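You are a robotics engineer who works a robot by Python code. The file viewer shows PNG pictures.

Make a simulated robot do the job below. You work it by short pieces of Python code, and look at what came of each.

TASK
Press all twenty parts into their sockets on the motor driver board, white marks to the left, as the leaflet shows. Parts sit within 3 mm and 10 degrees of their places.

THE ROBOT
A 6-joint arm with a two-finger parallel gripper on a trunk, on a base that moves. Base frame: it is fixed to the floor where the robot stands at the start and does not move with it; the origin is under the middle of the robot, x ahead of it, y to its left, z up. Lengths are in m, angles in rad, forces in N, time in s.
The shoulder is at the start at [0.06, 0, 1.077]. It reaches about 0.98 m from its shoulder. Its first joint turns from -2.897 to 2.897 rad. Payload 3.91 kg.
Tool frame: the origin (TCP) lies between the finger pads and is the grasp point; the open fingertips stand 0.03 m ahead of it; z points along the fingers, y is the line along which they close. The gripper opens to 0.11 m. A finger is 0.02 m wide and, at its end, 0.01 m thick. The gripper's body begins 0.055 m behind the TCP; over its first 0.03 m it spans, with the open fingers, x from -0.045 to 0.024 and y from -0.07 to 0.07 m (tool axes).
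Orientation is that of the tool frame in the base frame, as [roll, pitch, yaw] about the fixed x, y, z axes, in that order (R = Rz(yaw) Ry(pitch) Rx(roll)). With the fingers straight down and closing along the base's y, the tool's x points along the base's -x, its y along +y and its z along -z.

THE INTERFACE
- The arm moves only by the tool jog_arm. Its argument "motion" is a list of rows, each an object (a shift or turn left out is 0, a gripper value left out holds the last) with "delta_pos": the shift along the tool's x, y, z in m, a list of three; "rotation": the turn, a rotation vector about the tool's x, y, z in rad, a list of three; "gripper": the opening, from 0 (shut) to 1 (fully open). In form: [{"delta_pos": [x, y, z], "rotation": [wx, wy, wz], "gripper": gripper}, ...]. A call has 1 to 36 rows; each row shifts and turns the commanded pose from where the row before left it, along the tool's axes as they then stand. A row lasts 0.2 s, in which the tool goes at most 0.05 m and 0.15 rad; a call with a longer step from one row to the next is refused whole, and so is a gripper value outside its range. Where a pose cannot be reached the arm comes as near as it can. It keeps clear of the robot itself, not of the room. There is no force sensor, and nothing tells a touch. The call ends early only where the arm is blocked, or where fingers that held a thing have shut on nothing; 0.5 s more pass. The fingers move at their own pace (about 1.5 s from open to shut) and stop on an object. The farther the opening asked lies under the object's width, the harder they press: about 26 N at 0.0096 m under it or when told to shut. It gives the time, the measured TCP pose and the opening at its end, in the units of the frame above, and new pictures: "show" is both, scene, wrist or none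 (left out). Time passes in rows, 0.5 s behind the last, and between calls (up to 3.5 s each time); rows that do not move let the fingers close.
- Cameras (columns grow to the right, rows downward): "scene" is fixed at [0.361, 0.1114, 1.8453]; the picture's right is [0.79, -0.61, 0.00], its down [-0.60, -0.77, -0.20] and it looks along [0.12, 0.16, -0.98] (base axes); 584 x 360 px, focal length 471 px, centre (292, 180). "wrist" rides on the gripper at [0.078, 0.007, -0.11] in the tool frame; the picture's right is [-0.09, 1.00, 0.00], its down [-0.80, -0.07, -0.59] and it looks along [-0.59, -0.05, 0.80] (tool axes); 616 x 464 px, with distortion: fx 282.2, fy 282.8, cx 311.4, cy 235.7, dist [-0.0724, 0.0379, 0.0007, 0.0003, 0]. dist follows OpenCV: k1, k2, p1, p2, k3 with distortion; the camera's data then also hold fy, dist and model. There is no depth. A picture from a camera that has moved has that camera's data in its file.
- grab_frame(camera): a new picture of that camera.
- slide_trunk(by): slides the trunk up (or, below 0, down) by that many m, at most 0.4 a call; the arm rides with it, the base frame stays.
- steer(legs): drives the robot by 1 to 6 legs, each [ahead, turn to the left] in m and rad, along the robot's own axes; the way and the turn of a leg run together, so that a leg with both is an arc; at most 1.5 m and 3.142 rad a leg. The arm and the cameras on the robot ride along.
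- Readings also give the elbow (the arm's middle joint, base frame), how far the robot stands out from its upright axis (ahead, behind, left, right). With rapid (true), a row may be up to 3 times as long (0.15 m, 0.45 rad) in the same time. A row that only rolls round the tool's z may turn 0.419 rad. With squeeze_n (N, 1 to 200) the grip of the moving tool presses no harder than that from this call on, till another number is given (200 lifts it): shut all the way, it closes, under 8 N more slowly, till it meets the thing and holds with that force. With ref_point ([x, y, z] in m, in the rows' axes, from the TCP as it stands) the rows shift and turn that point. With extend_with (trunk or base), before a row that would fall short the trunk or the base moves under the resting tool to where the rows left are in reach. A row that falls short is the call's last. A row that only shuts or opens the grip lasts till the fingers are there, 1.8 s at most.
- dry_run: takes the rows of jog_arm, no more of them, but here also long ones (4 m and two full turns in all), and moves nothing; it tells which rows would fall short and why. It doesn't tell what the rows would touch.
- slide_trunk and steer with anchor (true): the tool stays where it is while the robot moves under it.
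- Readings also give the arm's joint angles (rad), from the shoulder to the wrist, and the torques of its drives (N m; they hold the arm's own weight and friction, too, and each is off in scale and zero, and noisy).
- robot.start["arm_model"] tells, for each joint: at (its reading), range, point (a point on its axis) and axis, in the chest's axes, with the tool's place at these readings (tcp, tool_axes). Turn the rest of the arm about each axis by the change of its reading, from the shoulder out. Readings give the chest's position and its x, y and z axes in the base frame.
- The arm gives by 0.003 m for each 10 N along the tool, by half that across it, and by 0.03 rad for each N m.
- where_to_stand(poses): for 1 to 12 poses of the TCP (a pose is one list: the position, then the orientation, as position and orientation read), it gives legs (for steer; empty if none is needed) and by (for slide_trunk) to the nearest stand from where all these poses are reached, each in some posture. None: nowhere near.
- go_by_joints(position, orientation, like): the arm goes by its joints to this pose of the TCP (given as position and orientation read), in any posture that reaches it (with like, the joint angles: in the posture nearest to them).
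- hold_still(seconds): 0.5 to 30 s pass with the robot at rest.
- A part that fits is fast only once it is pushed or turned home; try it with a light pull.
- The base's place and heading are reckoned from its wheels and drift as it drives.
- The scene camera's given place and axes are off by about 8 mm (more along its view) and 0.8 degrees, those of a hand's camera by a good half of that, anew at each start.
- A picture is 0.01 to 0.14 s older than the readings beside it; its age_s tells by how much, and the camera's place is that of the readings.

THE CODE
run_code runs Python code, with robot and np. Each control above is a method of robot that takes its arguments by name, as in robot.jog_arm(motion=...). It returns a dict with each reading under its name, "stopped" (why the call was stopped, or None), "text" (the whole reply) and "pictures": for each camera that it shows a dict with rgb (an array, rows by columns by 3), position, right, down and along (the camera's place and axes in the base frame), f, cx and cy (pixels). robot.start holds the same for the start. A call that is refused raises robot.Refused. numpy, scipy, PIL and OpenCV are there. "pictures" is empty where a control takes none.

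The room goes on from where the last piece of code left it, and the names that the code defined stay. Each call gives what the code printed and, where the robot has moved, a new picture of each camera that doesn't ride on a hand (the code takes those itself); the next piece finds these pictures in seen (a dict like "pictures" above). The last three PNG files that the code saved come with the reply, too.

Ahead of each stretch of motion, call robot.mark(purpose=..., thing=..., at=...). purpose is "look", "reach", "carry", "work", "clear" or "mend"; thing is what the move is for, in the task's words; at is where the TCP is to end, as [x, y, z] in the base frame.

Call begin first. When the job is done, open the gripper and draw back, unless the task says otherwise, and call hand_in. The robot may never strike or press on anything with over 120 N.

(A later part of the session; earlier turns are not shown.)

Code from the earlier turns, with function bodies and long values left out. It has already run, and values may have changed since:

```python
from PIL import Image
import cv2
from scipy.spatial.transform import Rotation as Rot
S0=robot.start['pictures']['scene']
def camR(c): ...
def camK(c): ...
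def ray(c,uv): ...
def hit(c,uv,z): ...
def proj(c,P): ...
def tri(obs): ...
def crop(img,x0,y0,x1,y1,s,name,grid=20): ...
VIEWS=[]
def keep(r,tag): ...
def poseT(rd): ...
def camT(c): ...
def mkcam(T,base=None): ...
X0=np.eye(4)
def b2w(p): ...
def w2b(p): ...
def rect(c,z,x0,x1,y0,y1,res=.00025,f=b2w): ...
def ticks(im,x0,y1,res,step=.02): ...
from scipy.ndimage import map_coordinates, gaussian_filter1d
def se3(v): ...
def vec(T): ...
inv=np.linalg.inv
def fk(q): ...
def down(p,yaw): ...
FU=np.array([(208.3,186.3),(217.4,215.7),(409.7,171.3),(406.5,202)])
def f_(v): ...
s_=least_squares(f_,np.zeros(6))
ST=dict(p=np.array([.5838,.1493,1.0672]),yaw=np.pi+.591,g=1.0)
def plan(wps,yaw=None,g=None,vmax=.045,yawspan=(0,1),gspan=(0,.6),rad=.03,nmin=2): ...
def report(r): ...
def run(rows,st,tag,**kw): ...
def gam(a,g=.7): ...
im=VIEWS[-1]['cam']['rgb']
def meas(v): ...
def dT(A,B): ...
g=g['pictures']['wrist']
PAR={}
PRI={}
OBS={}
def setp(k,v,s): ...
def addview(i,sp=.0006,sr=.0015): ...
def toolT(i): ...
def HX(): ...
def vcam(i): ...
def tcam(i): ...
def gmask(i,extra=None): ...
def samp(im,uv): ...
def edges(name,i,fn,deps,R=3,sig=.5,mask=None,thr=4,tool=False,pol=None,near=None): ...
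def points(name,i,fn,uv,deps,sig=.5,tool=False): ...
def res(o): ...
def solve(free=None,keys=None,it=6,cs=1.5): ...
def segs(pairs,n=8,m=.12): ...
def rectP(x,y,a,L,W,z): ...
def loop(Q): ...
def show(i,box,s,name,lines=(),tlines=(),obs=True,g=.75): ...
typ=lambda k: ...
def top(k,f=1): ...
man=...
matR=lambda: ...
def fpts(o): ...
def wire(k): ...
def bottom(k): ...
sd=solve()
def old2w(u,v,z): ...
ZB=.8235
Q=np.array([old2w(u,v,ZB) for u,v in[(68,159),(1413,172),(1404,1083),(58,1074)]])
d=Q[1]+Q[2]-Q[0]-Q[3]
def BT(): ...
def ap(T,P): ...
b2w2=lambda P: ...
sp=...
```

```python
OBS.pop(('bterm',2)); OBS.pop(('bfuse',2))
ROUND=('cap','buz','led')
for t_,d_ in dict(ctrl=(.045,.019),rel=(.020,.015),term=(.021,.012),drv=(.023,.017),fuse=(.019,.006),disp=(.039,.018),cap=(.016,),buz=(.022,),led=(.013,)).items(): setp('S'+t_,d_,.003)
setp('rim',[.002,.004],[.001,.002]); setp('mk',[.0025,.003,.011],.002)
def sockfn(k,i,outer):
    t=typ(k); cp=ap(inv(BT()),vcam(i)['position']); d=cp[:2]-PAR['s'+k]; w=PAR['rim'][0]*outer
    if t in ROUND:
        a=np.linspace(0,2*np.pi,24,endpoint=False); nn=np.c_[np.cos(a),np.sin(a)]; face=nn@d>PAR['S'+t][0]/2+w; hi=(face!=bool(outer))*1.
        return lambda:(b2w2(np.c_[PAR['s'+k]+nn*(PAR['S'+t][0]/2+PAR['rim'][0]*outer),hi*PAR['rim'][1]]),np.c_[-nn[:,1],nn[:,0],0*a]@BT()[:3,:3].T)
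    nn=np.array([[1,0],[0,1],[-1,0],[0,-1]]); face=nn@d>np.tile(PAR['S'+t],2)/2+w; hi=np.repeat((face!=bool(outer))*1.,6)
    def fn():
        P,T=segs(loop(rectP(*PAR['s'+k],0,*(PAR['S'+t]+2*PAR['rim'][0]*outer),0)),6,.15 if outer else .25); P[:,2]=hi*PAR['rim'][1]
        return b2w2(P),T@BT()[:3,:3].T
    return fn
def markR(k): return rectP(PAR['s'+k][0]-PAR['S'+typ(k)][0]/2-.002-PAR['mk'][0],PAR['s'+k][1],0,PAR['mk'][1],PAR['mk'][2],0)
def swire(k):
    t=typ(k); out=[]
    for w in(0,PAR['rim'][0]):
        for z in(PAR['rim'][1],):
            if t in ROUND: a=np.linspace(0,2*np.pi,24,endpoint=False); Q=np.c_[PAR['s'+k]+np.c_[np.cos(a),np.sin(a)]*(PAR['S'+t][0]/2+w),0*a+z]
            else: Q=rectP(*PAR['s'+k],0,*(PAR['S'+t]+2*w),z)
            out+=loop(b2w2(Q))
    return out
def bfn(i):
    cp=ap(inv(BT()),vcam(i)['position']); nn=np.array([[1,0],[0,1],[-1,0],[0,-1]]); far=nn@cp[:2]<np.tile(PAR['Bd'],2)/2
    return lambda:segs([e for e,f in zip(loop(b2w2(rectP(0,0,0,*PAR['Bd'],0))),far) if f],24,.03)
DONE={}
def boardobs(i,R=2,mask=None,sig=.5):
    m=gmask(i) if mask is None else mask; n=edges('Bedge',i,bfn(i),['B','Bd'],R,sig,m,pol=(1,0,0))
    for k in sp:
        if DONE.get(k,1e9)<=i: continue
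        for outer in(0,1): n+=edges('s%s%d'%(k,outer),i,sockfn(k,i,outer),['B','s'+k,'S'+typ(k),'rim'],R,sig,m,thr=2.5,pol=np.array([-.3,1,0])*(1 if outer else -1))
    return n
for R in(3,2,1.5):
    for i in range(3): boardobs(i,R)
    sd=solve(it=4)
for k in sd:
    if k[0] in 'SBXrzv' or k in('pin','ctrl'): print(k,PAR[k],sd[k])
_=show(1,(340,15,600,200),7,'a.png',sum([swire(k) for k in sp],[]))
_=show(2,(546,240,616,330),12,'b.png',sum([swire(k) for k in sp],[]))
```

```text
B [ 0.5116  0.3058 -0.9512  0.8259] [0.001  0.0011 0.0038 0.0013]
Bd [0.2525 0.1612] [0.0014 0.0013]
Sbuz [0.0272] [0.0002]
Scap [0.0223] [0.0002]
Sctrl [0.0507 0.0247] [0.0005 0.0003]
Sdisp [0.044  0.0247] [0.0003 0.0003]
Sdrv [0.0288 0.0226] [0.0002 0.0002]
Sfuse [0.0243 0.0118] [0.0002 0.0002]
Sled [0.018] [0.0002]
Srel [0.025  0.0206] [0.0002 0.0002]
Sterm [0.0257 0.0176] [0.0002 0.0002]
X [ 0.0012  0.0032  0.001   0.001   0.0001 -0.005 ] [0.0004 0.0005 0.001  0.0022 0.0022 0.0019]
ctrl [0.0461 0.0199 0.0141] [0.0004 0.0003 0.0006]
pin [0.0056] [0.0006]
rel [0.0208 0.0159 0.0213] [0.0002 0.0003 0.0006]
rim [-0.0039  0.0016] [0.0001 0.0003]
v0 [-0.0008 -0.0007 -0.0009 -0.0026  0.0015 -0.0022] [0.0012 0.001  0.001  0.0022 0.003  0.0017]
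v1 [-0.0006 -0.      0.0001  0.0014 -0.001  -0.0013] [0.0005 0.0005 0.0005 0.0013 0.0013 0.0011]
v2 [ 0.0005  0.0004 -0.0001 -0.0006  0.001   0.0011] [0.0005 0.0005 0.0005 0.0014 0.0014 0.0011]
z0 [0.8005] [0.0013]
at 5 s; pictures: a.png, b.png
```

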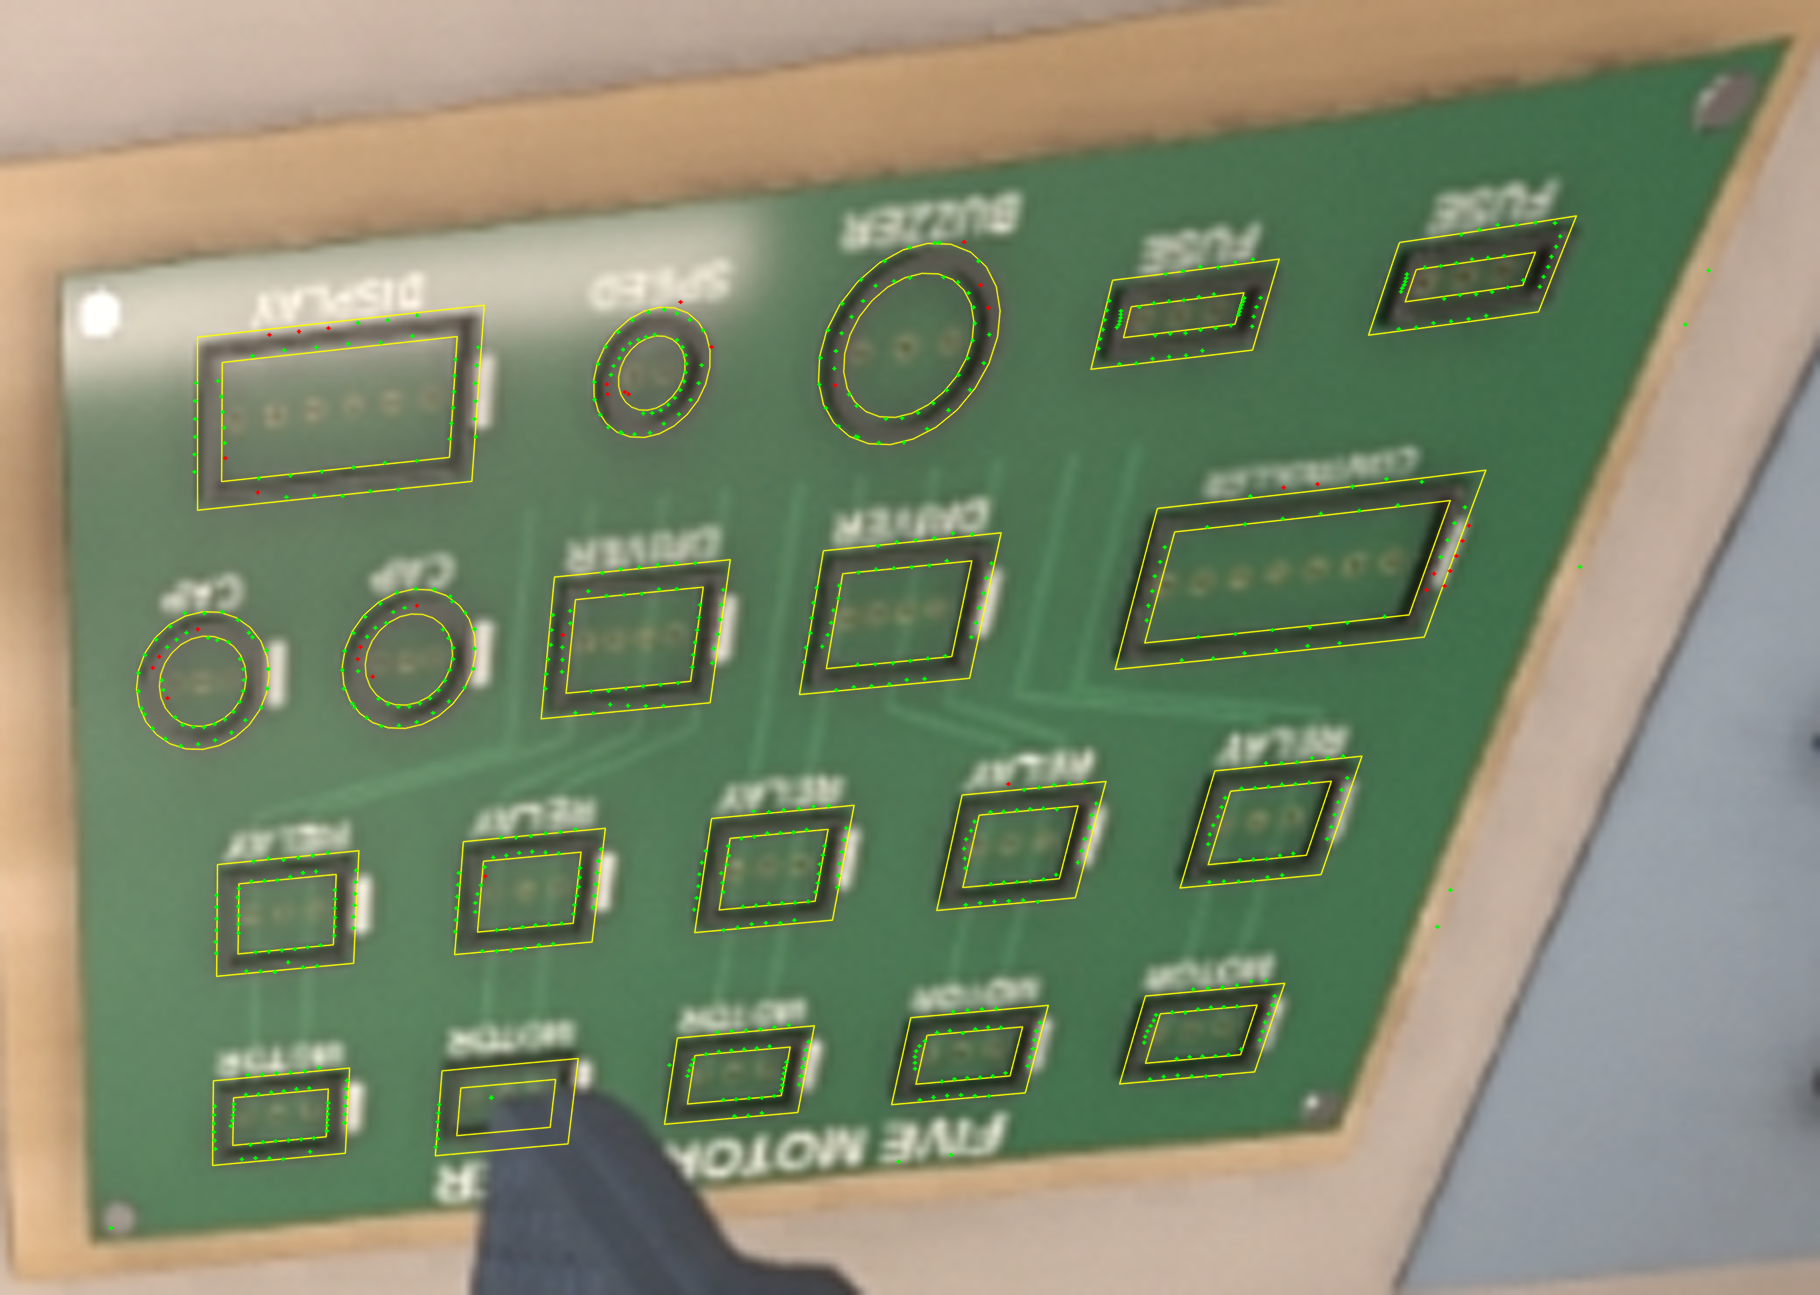

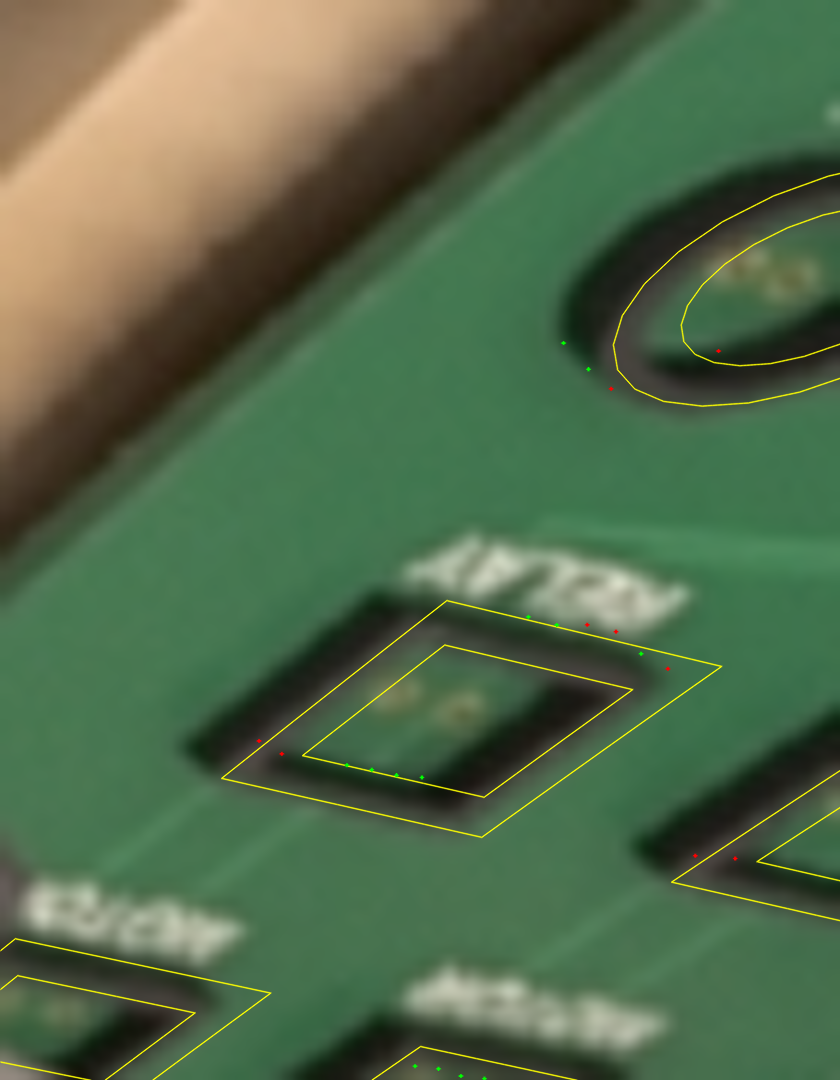

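```python
def boardobs(i,R=2,mask=None,sig=.5):
    m=gmask(i) if mask is None else mask; n=edges('Bedge',i,bfn(i),['B','Bd'],R,sig,m,pol=(-1,0,0))
    for k in sp:
        if DONE.get(k,1e9)<=i: continue
        for outer in(0,1): n+=edges('s%s%d'%(k,outer),i,sockfn(k,i,outer),['B','s'+k,'S'+typ(k),'rim'],R,sig,m,thr=2.5,pol=np.array([-.6,1,0])*(-1 if outer else 1))
    return n
for k in list(OBS):
    if 'B' in OBS[k]['deps']: OBS.pop(k)
for k in PAR:
    if k[0] in 'SBs' or k=='rim': PAR[k]=PRI[k][0].copy()
solve()
setp('scr',[.119,.079,.001],[.003,.003,.001])
scr=lambda ix:(lambda:b2w2(np.array([[1,-1,1],[1,1,1],[-1,1,1],[-1,-1,1]])[ix]*PAR['scr']))
points('scr',1,scr([0,1,2,3]),[(353.7,59.5),(356.6,188.6),(528.3,173),(586,29)],['B','scr'])
points('scr',0,scr([0,1]),[(569.5,127.5),(592,210.3)],['B','scr'])
points('rel5c',2,lambda:b2w2(rectP(*PAR['srel_5'],0,*(PAR['Srel']+2*PAR['rim'][0]),0)[[0,1]]),[(577,288.5),(560.3,302)],['B','srel_5','Srel','rim'])
boardobs(1,2); solve()
for R in(2,1.5):
    for i in range(3): boardobs(i,R)
    sd=solve(it=4)
for k in sd:
    if k[0] in 'SBXrzv' or k in('pin','ctrl'): print(k,PAR[k],sd[k])
_=show(1,(340,15,600,200),7,'a.png',sum([swire(k) for k in sp],[]))
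_=show(2,(546,240,616,330),12,'b.png',sum([swire(k) for k in sp],[]))
```

```text
B [ 0.5121  0.3081 -0.952   0.8241] [0.0009 0.001  0.0026 0.0012]
Bd [0.2483 0.1687] [0.001  0.0008]
Sbuz [0.0205] [0.0002]
Scap [0.0152] [0.0001]
Sctrl [0.0438 0.0179] [0.0003 0.0002]
Sdisp [0.0375 0.0178] [0.0002 0.0002]
Sdrv [0.0218 0.0159] [0.0002 0.0002]
Sfuse [0.0176 0.005 ] [0.0002 0.0002]
Sled [0.0114] [0.0002]
Srel [0.0185 0.0139] [0.0001 0.0001]
Sterm [0.0193 0.0111] [0.0002 0.0002]
X [ 0.0009  0.0025  0.0007 -0.0036  0.0015 -0.0046] [0.0004 0.0004 0.001  0.0017 0.0021 0.0019]
ctrl [0.0461 0.0199 0.0141] [0.0004 0.0003 0.0006]
pin [0.0055] [0.0006]
rel [0.0208 0.0159 0.0209] [0.0002 0.0003 0.0005]
rim [0.0031 0.0023] [0.0001 0.0001]
v0 [ 0.0002  0.0017  0.0003  0.0034  0.0004 -0.001 ] [0.0011 0.001  0.0009 0.0021 0.0027 0.0016]
v1 [-0.0003 -0.0003 -0.0004  0.     -0.0004  0.0003] [0.0005 0.0005 0.0005 0.0013 0.0013 0.0011]
v2 [ 0.0003  0.0003  0.0004 -0.0001  0.0002 -0.0007] [0.0005 0.0005 0.0005 0.0013 0.0013 0.0011]
z0 [0.8003] [0.0012]
at 5 s; pictures: a.png, b.png
```

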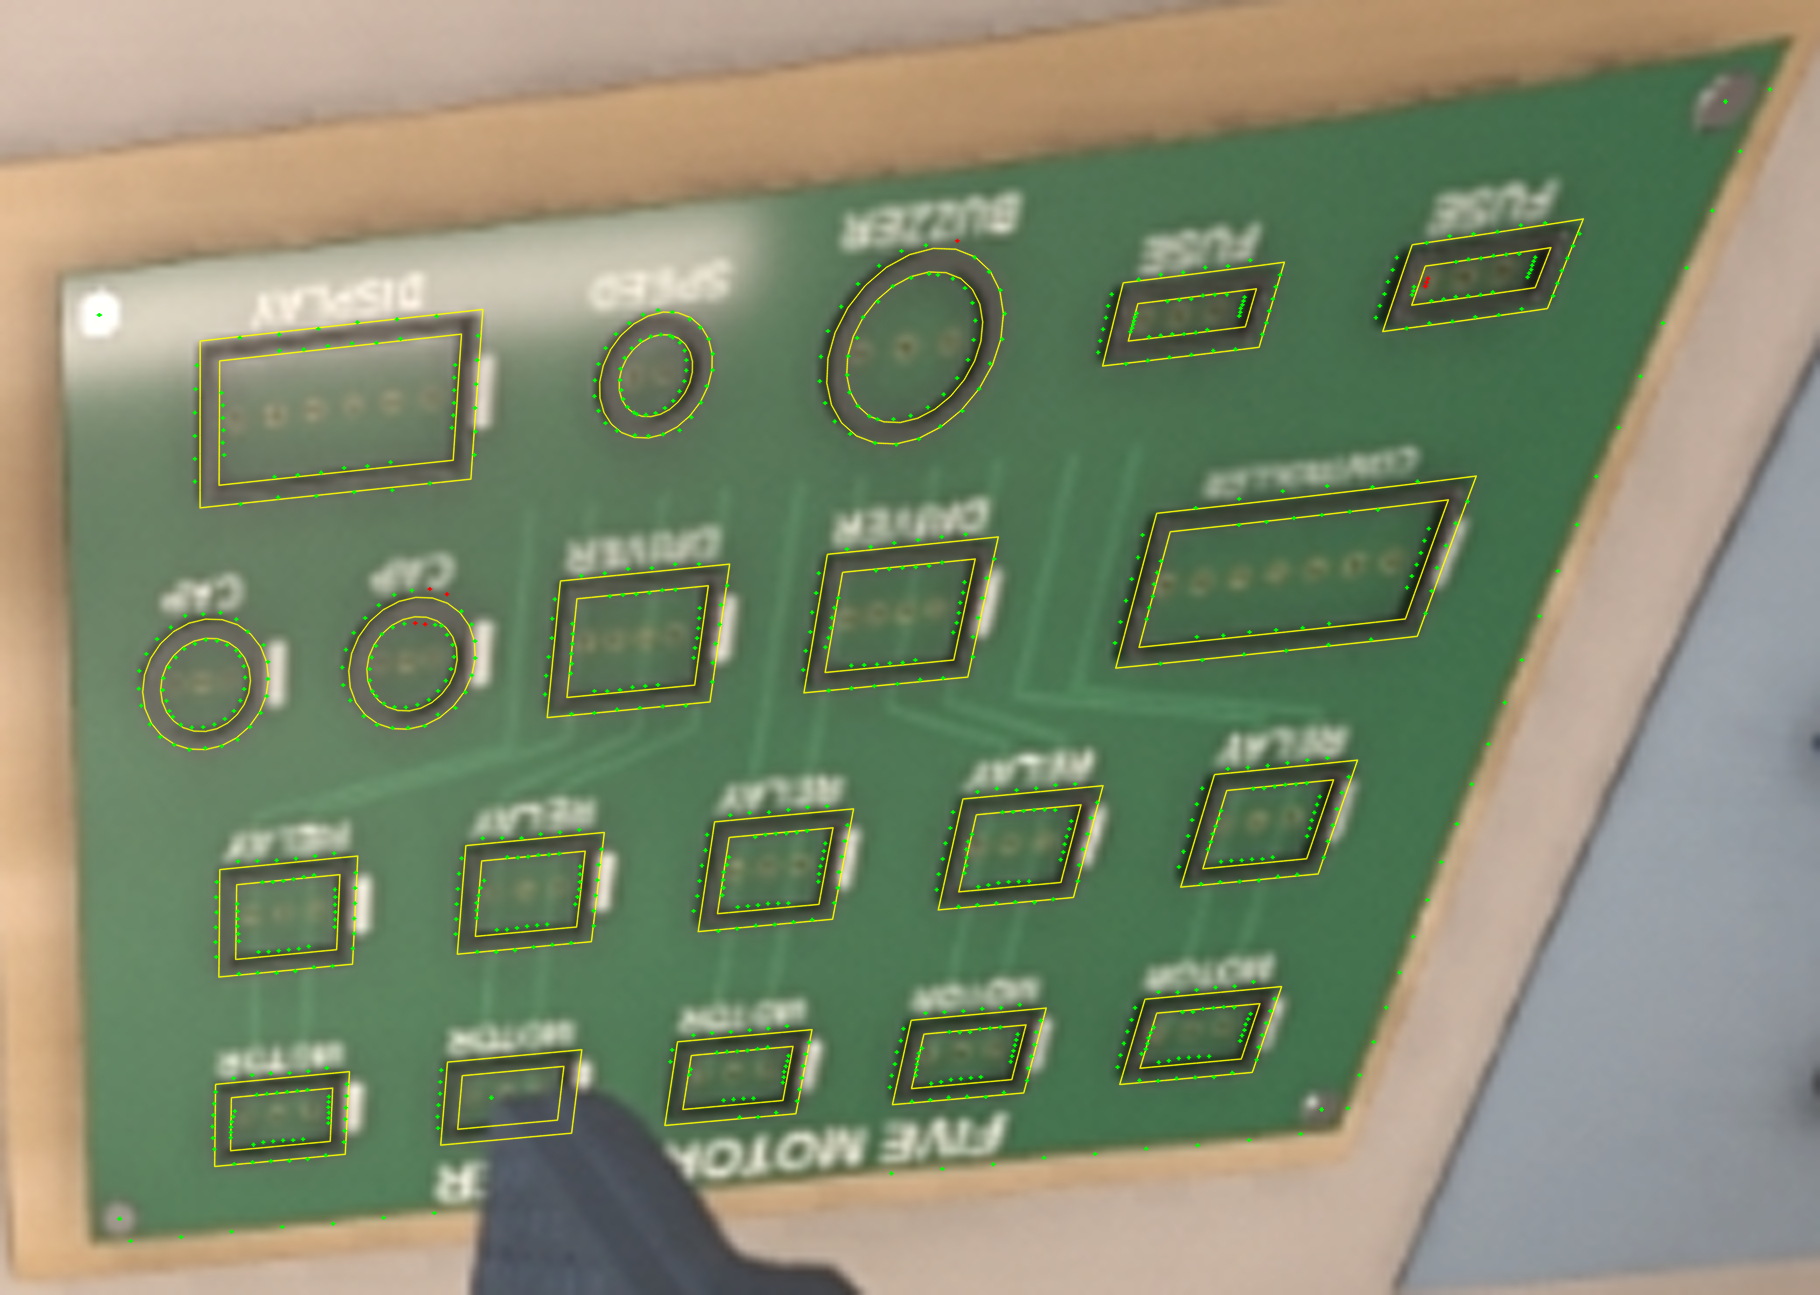

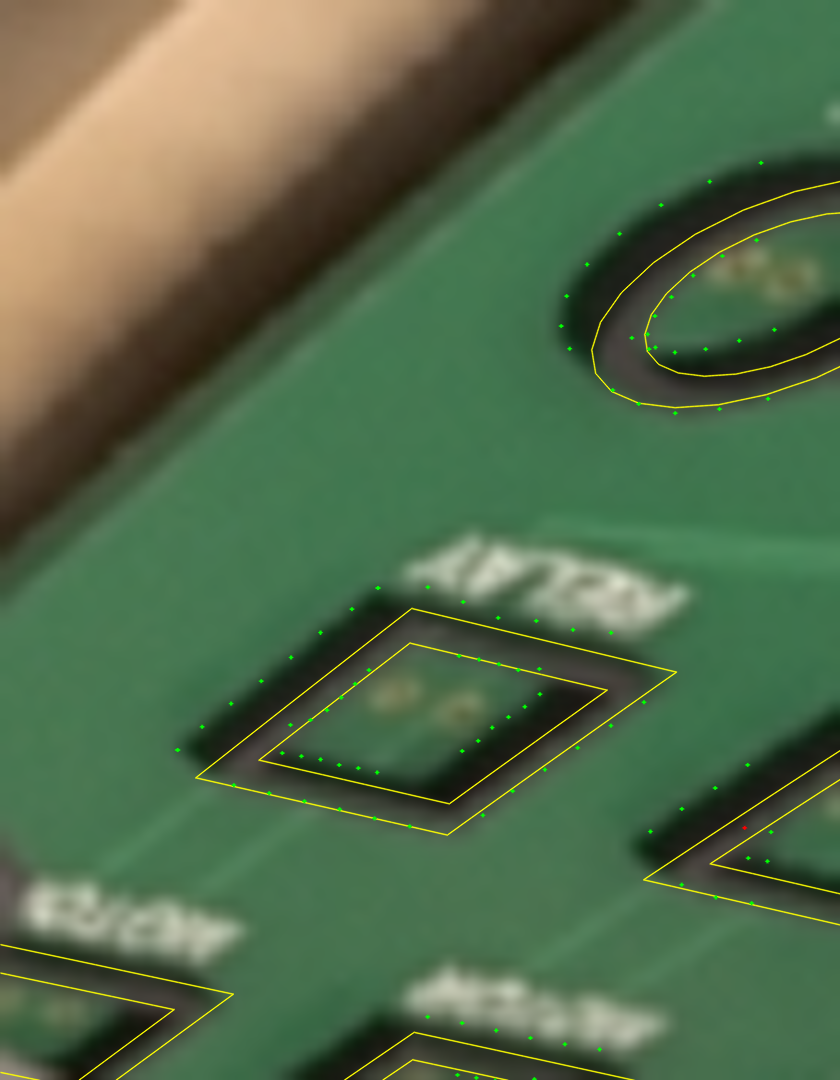

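```python
wrap=lambda a:(a+np.pi)%(2*np.pi)-np.pi
yawof=lambda T:np.arctan2(T[1,0],T[0,0])
def offs(i=None):
    i=len(VIEWS)-1 if i is None else i; T=toolT(i); tip=ap(T,[0,0,.03])+[0,0,.03]
    return tip-VIEWS[i]['cmd'][:3,3],wrap(yawof(T)-yawof(VIEWS[i]['cmd']))
dp,dy=offs(); print(dp,dy)
x,y,a=PAR['pctrl']; tgt=np.array([x,y,PAR['z0'][0]+.0365])
rows,st=plan([tgt-dp],yaw=ST['yaw']+wrap(a-dy-ST['yaw']),vmax=.018)
rows+=[dict(gripper=0.)]; st['g']=0.
robot.mark(purpose='reach',thing='controller (purple part)',at=tgt.tolist())
r=run(rows,st,'ctrl grip'); addview(3)
_=show(3,(230,130,390,270),8,'a.png',wire('ctrl'))
_=show(3,(0,0,616,300),3,'b.png',sum([wire(k) for k in man[2]],[]))
```

```text
[ 0.0003 -0.0014  0.0017] -0.001965509896330264
t 6.8 stop None open 0.0 cmd [0.7004 0.     0.8351] 237.1
  read-cmd mm [ 0.5 -0.1  0.9] mrad [-0.6  4.6  4.1]  fk-cmd [-0.  -0.6  0.1] [-0.6  4.3  5.2]
  q [0.682, 0.798, 0.0, 1.763, -0.002, 0.585, -1.091] tau [0.21, -19.81, 1.33, -10.05, 0.16, 0.13, 0.09] trunk [-0.502, 0.108]
at 7 s; pictures: scene, a.png, b.png
```

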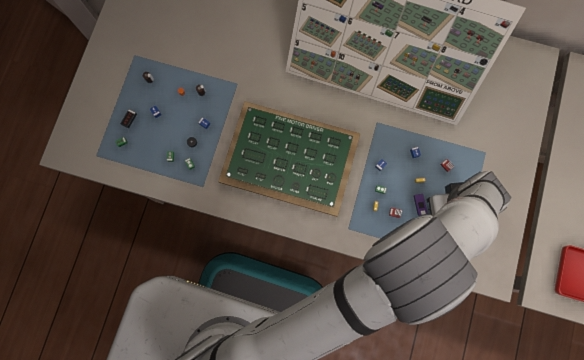

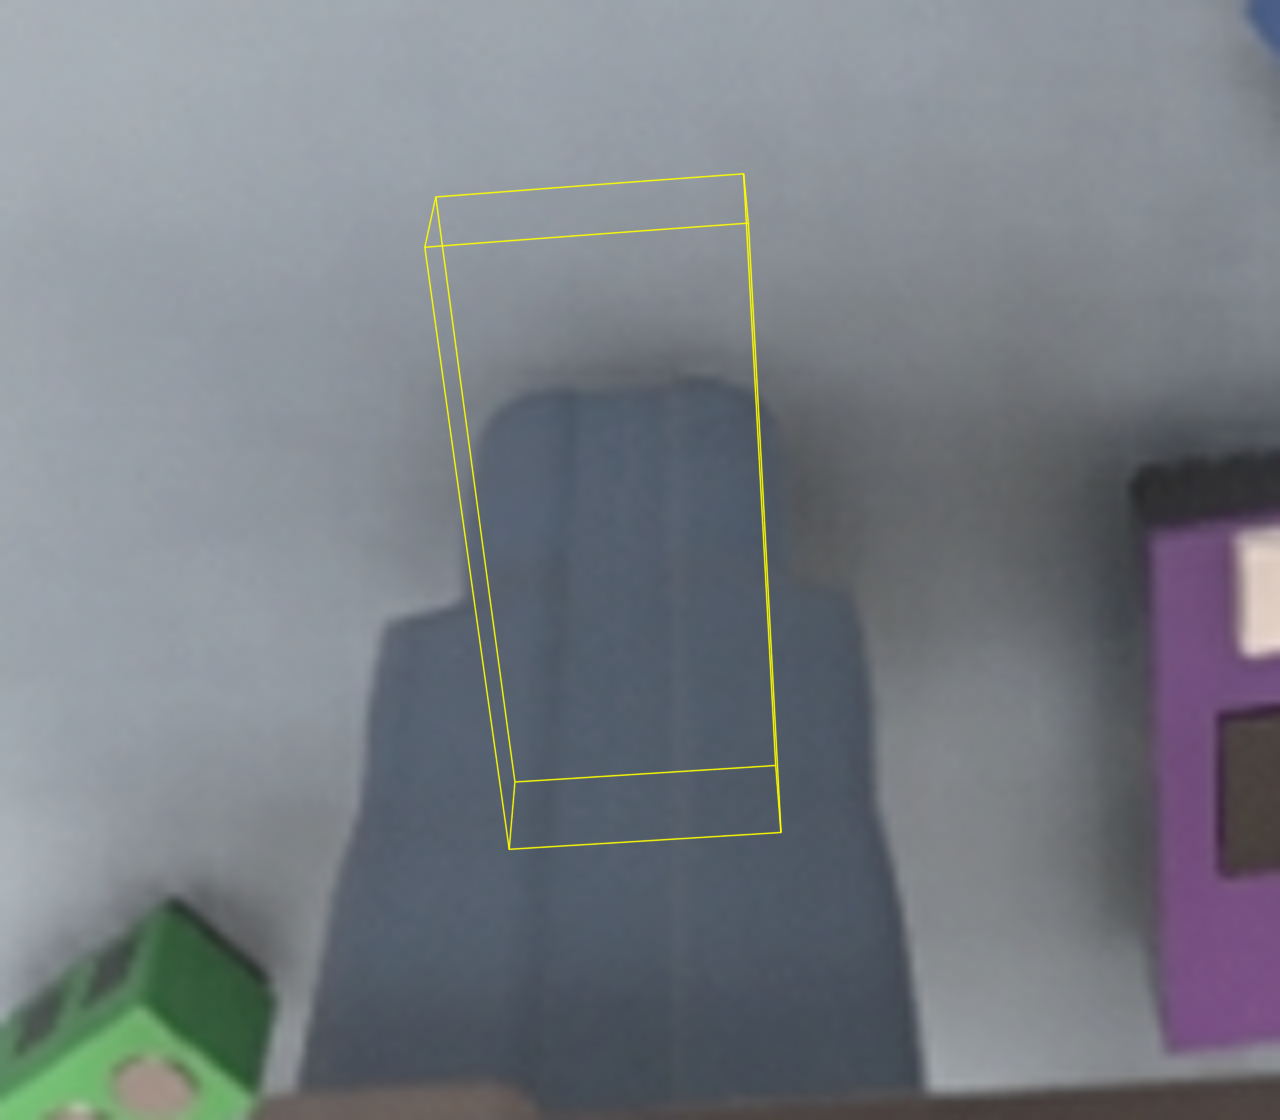

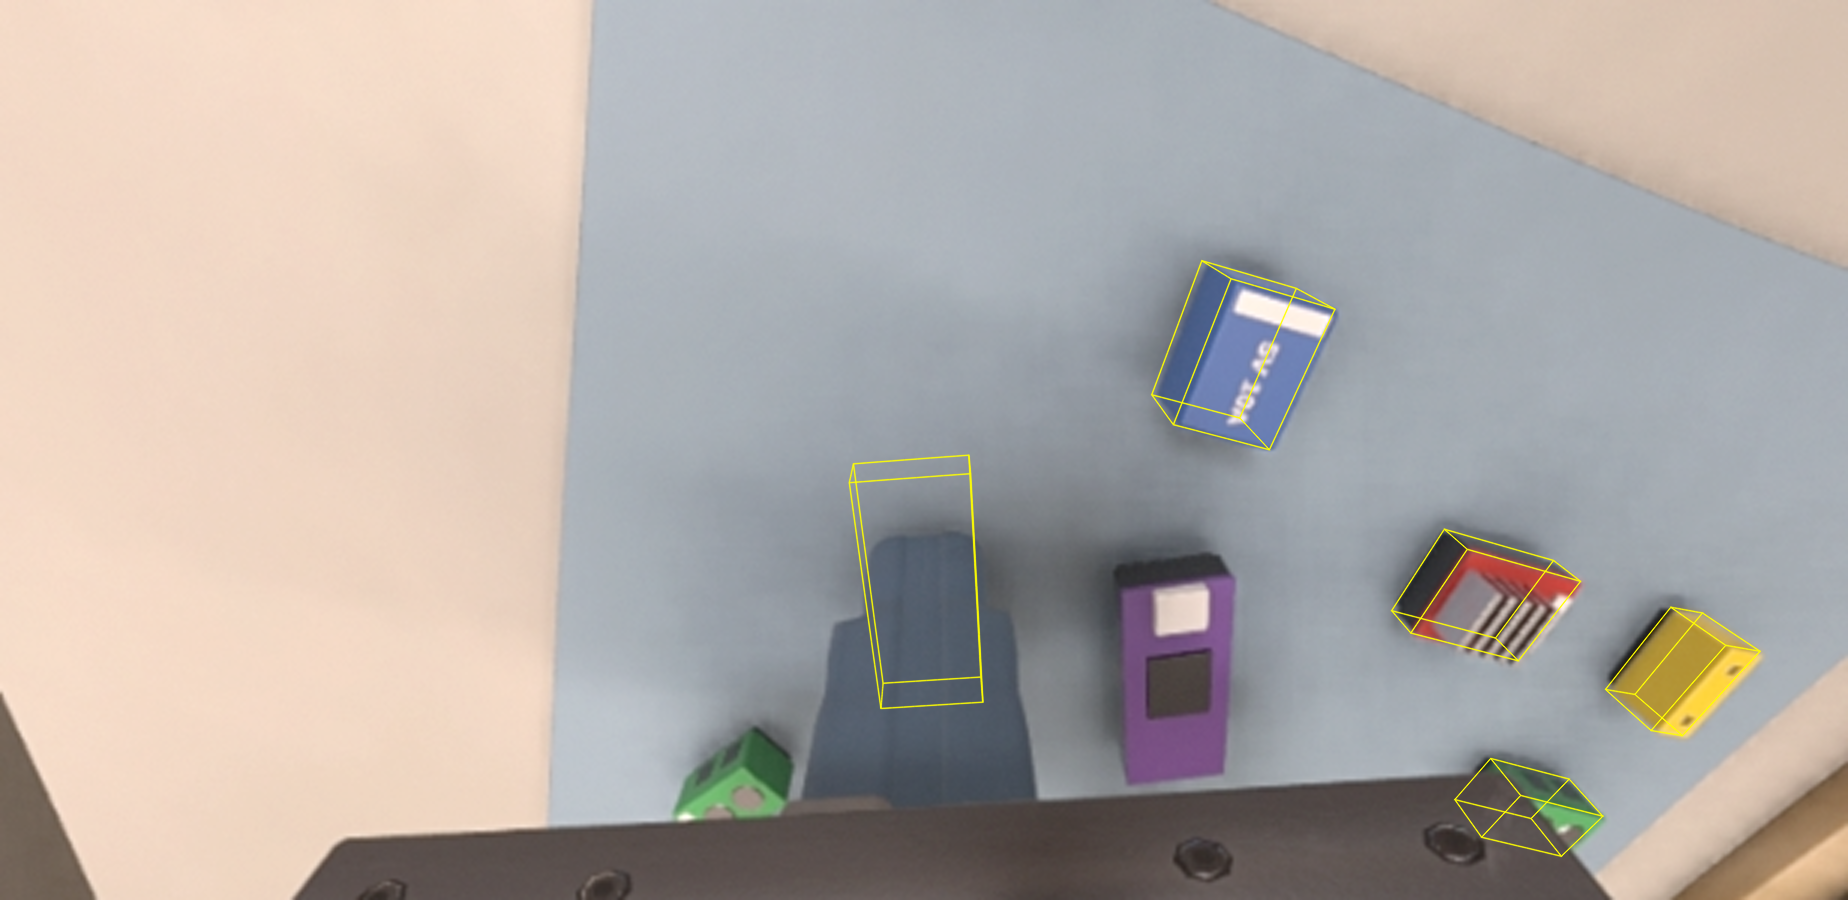

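```python
import copy
def ptype(k): return typ(k.rstrip('x'))
def top(k): d=PAR[ptype(k)]; return rectP(*PAR['p'+k],d[0],d[1],PAR['z0'][0]+d[2])
def bottom(k): d=PAR[ptype(k)]; return rectP(*PAR['p'+k],d[0],d[1],PAR['z0'][0]+PAR['pin'][0])
def boxfn(get,cp,n=6):
    """visible edges of a box (top and bottom corners from get()), seen from cp"""
    a,b=get(); ce=(a.mean(0)+b.mean(0))/2; vis=[];wide=[]
    for j in range(4):
        m=(a[j]+a[(j+1)%4]+b[j]+b[(j+1)%4])/4; nn=(m-ce)/np.linalg.norm(m-ce); v=cp-m; w=nn@v/np.linalg.norm(v)*np.linalg.norm(a[j]-b[j])/np.linalg.norm(v)*282
        vis.append(w>0); wide.append(w>3.5)
    def fn():
        a,b=get(); E=[]
        for j in range(4):
            k=(j+1)%4
            if not vis[j] or wide[j]: E.append((a[j],a[k]))
            if vis[j]: E.append((b[j],b[k]))
        return segs(E,n,.2)
    return fn
def partobs(i,k,R=2,sig=.6,mask=None):
    return edges('e'+k,i,boxfn(lambda:(top(k),bottom(k)),vcam(i)['position']),['p'+k,ptype(k),'z0','pin'],R,sig,mask)
Q=hit(vcam(3),[(373.2,196.3),(411.3,191.2),(407.6,257.5),(375.4,261.2)],PAR['z0'][0]+PAR['ctrl'][2]); d=Q[0]+Q[1]-Q[2]-Q[3]
print(np.linalg.norm(Q-np.roll(Q,1,0),axis=1))
setp('pctrlx',[*Q.mean(0)[:2],np.arctan2(d[1],d[0])],[.02,.02,.3])
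for R in(3,1.5):
    edges('matR',3,matR,['matR','z0'],R,.7)
    for k in('ctrlx','rel_R3','drv2','fuse2'): partobs(3,k,R)
    for k in('ctrl','rel_R3','drv2','fuse2','term_R1'): partobs(2,k,1.5)
    sd=solve(it=4)
for k in sd:
    if k[0] in 'BXzvp' or k in('ctrl','rel','term','drv','fuse'): print(k,PAR[k],sd[k])
print(toolT(3),offs())
_=show(3,(340,70,616,280),6,'a.png',sum([wire(k) for k in('ctrlx','rel_R3','drv2','fuse2','term_R1')],[]))
a=np.hstack([S0['rgb'][115:270,340:495],seen['scene']['rgb'][115:270,340:495]]); crop(a,0,0,310,155,6,'b.png',0)
print(rows); print(r['text'])
```

```text
[0.0467 0.0202 0.0469 0.0202]
B [ 0.5121  0.3079 -0.9522  0.8245] [0.0008 0.0009 0.0025 0.0011]
Bd [0.2481 0.1685] [0.001  0.0008]
X [ 0.0009  0.0026  0.0007 -0.003   0.0015 -0.0048] [0.0003 0.0004 0.001  0.0016 0.002  0.0018]
ctrl [0.046  0.0194 0.0143] [0.0002 0.0002 0.0004]
drv [0.0252 0.018  0.0134] [0.0002 0.0002 0.0003]
fuse [0.0199 0.0071 0.0194] [0.0001 0.0002 0.0003]
pctrl [ 0.7005 -0.0013 -2.1461] [0.0005 0.0005 0.0058]
pctrlx [ 0.6725  0.0429 -2.0652] [0.0005 0.0005 0.0129]
pdrv2 [0.6175 0.0634 2.2293] [0.0005 0.0005 0.0076]
pfuse2 [ 0.5914  0.1019 -2.4059] [0.0005 0.0006 0.0123]
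pin [0.0051] [0.0003]
prel_R3 [ 0.6362 -0.0058 -2.4653] [0.0005 0.0005 0.0075]
pterm_R1 [ 0.6253  0.123  -0.9422] [0.0005 0.0006 0.0142]
rel [0.0206 0.0157 0.0211] [0.0001 0.0001 0.0004]
term [0.0212 0.0129 0.0179] [0.0003 0.0002 0.0003]
v0 [ 0.0001  0.002   0.0003  0.0033 -0.     -0.0008] [0.0011 0.0009 0.0009 0.002  0.0026 0.0016]
v1 [-0.0003 -0.0003 -0.0005 -0.0001 -0.0007  0.0006] [0.0005 0.0005 0.0005 0.0012 0.0013 0.001 ]
v2 [ 0.0002  0.0005  0.0003 -0.001  -0.0001 -0.0003] [0.0004 0.0004 0.0004 0.0012 0.0012 0.0009]
v3 [ 0.0001 -0.0002  0.0001  0.001   0.0007 -0.0009] [0.0004 0.0004 0.0004 0.0012 0.0013 0.001 ]
z0 [0.8008] [0.0011]
[[-0.5392 -0.8422 -0.0035  0.7006]
 [-0.8422  0.5392 -0.002  -0.0003]
 [ 0.0036  0.0019 -1.      0.8361]
 [ 0.      0.      0.      1.    ]] (array([ 0.0001, -0.0004,  0.001 ]), np.float64(0.004826547491870503))
[{'delta_pos': [-0.00011223854814592682, -1.726766557750531e-05, 0.006681515036052299], 'rotation': [0.0, 0.0, -0.0023253489717225406]}, {'delta_pos': [-0.0002647874956640259, -4.1367525381073464e-05, 0.015768375485083252], 'rotation': [0.0, 0.0, -0.00305966969963567]}, {'delta_pos': [-0.0002646596854839727, -4.217749276171984e-05, 0.015768375485083252], 'rotation': [0.0, 0.0, -0.00305966969963567]}, {'delta_pos': [-0.00011208872782772763, -1.8214858175777747e-05, 0.006681515036052299], 'rotation': [0.0, 0.0, -0.0023253489717225406]}, {'gripper': 0.0}]
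time: 6.8
position: [0.7009, -0.0001, 0.836]
orientation: [3.138, -0.003, -2.141]
opening: 0.0
joint angles: [0.682, 0.798, 0.0, 1.763, -0.002, 0.585, -1.091]
joint torques: [0.21, -19.81, 1.33, -10.05, 0.16, 0.13, 0.09]
elbow: [0.4666, 0.0234, 1.3255]
joints allow a turn about the tool's z of: [4.014, -1.92]
trunk travel left (down, up): [-0.502, 0.108]
robot x, y, heading: [0.1056, 0.0154, 0.591]
stands out: [0.545, 0.26, 0.269, 0.406]
chest position: [0.1072, 0.0164, 1.0764]
chest axes: [[0.8303, 0.5574, -0.0002], [-0.5574, 0.8303, 0.0], [0.0002, 0.0001, 1.0]]
at 7 s; pictures: a.png, b.png
```

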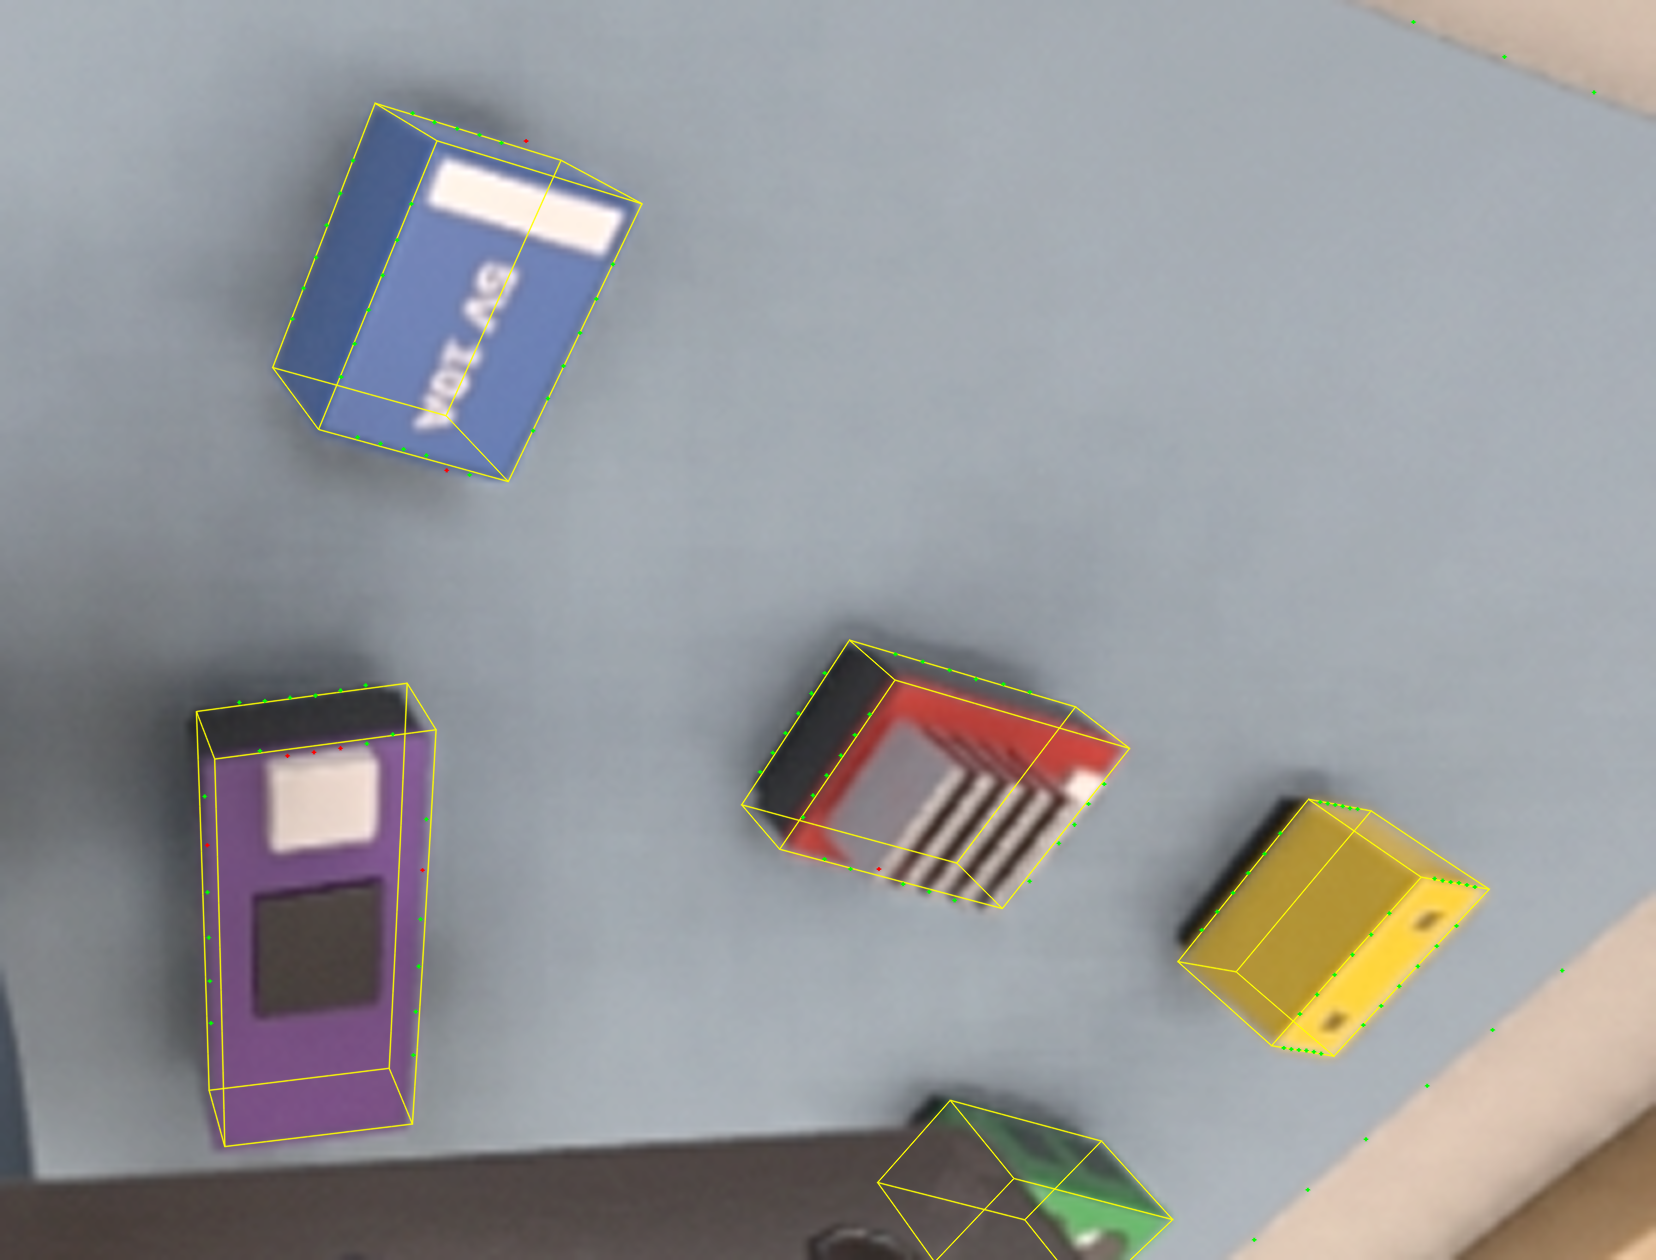

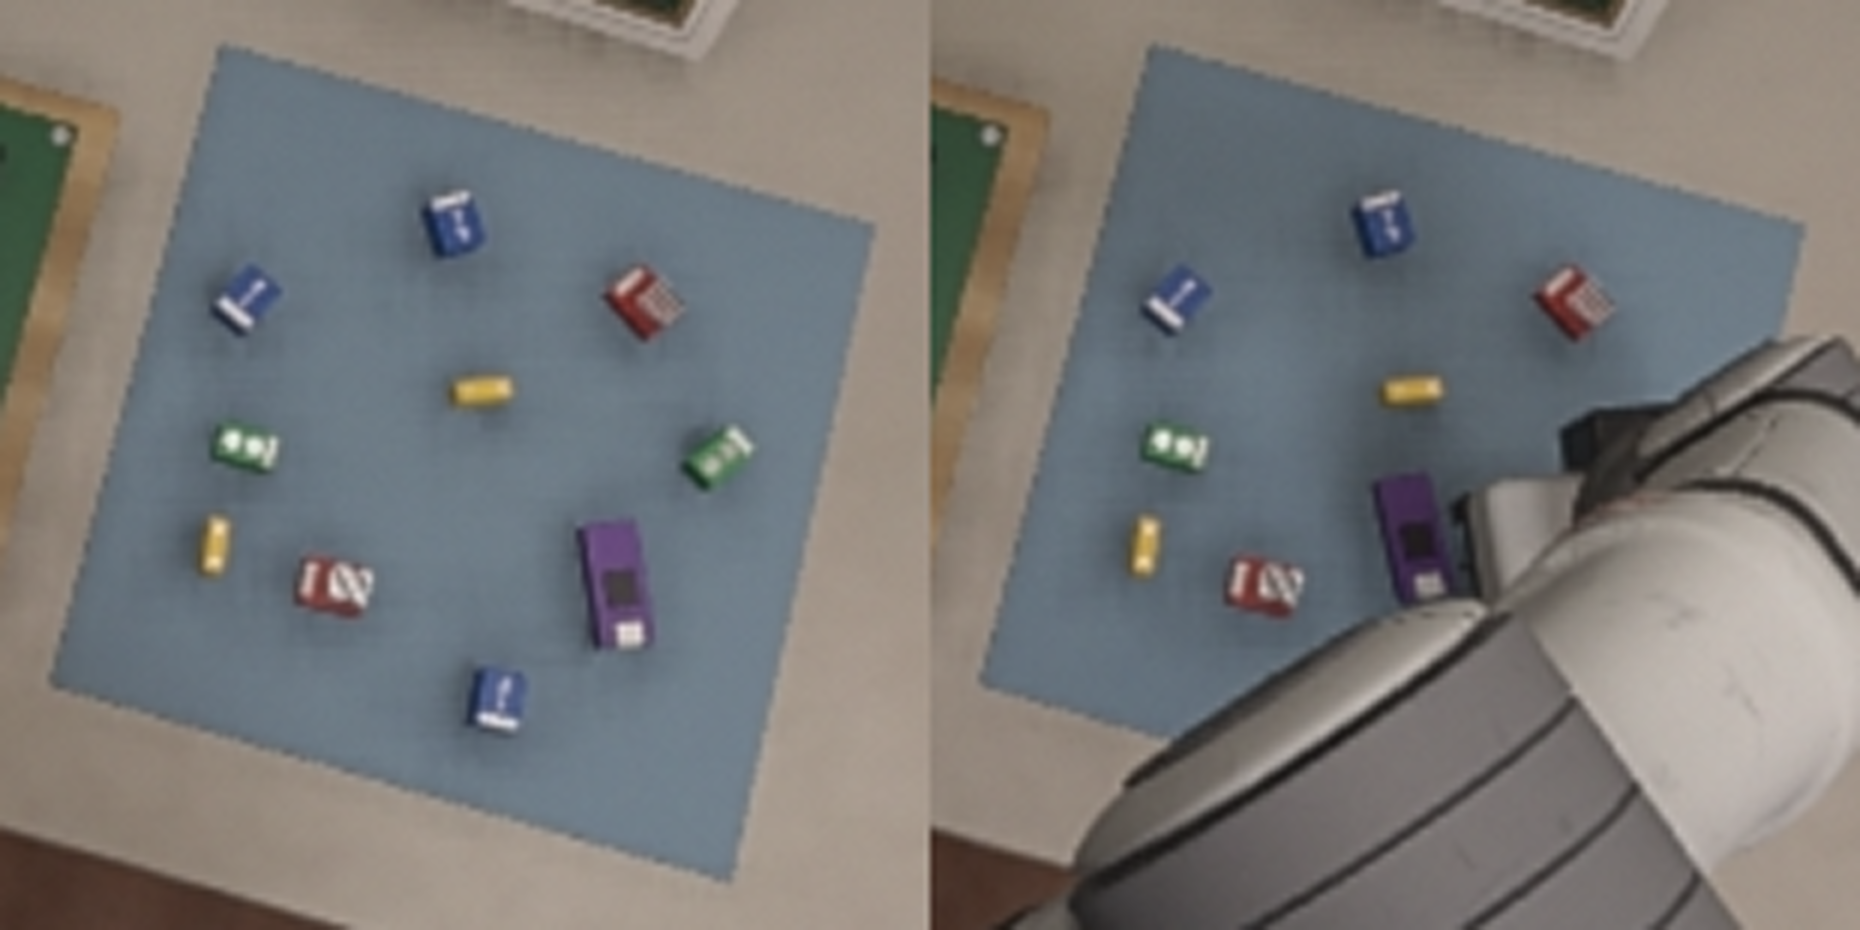

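```python
for k in[('edrv2',2),('edrv2',3),('ectrlx',3),('ectrl',2)]: OBS.pop(k)
points('cctrlx',3,lambda:top('ctrlx')[[1,0,3,2]],[(373.2,196.3),(411.3,191.2),(407.6,257.5),(375.4,261.2)],['pctrlx','ctrl','z0'])
solve(it=3); print(PAR['pctrlx'])
dp,dy=offs(); x,y,a=PAR['pctrlx']; tgt=np.array([x,y,PAR['z0'][0]+.036]); t_=tgt-dp; p_=ST['p']
rows,st=plan([[p_[0],p_[1],.868],[t_[0],t_[1],.868],t_],yaw=ST['yaw']+wrap(a-ST['yaw']),g=.038/.11,vmax=.02,rad=.018,yawspan=(0,.7))
robot.mark(purpose='mend',thing='controller (purple part)',at=tgt.tolist())
r=run(rows,st,'ctrl around'); addview(4)
_=show(4,(230,130,390,270),8,'a.png',wire('ctrlx'))
```

```text
[ 0.6733  0.0428 -2.064 ]
t 8.7 stop None open 0.0379 cmd [0.6732 0.0432 0.8359] 241.7
  read-cmd mm [-1.1 -1.   0.7] mrad [-3.8  1.4 -4. ]  fk-cmd [-0.2 -1.3  0.4] [-3.4  1.3 -2.5]
  q [0.604, 0.75, 0.0, 1.871, -0.007, 0.522, -1.082] tau [0.32, -19.16, 1.28, -9.13, 0.25, 0.06, 0.05] trunk [-0.502, 0.108]
at 9 s; pictures: scene, a.png
```

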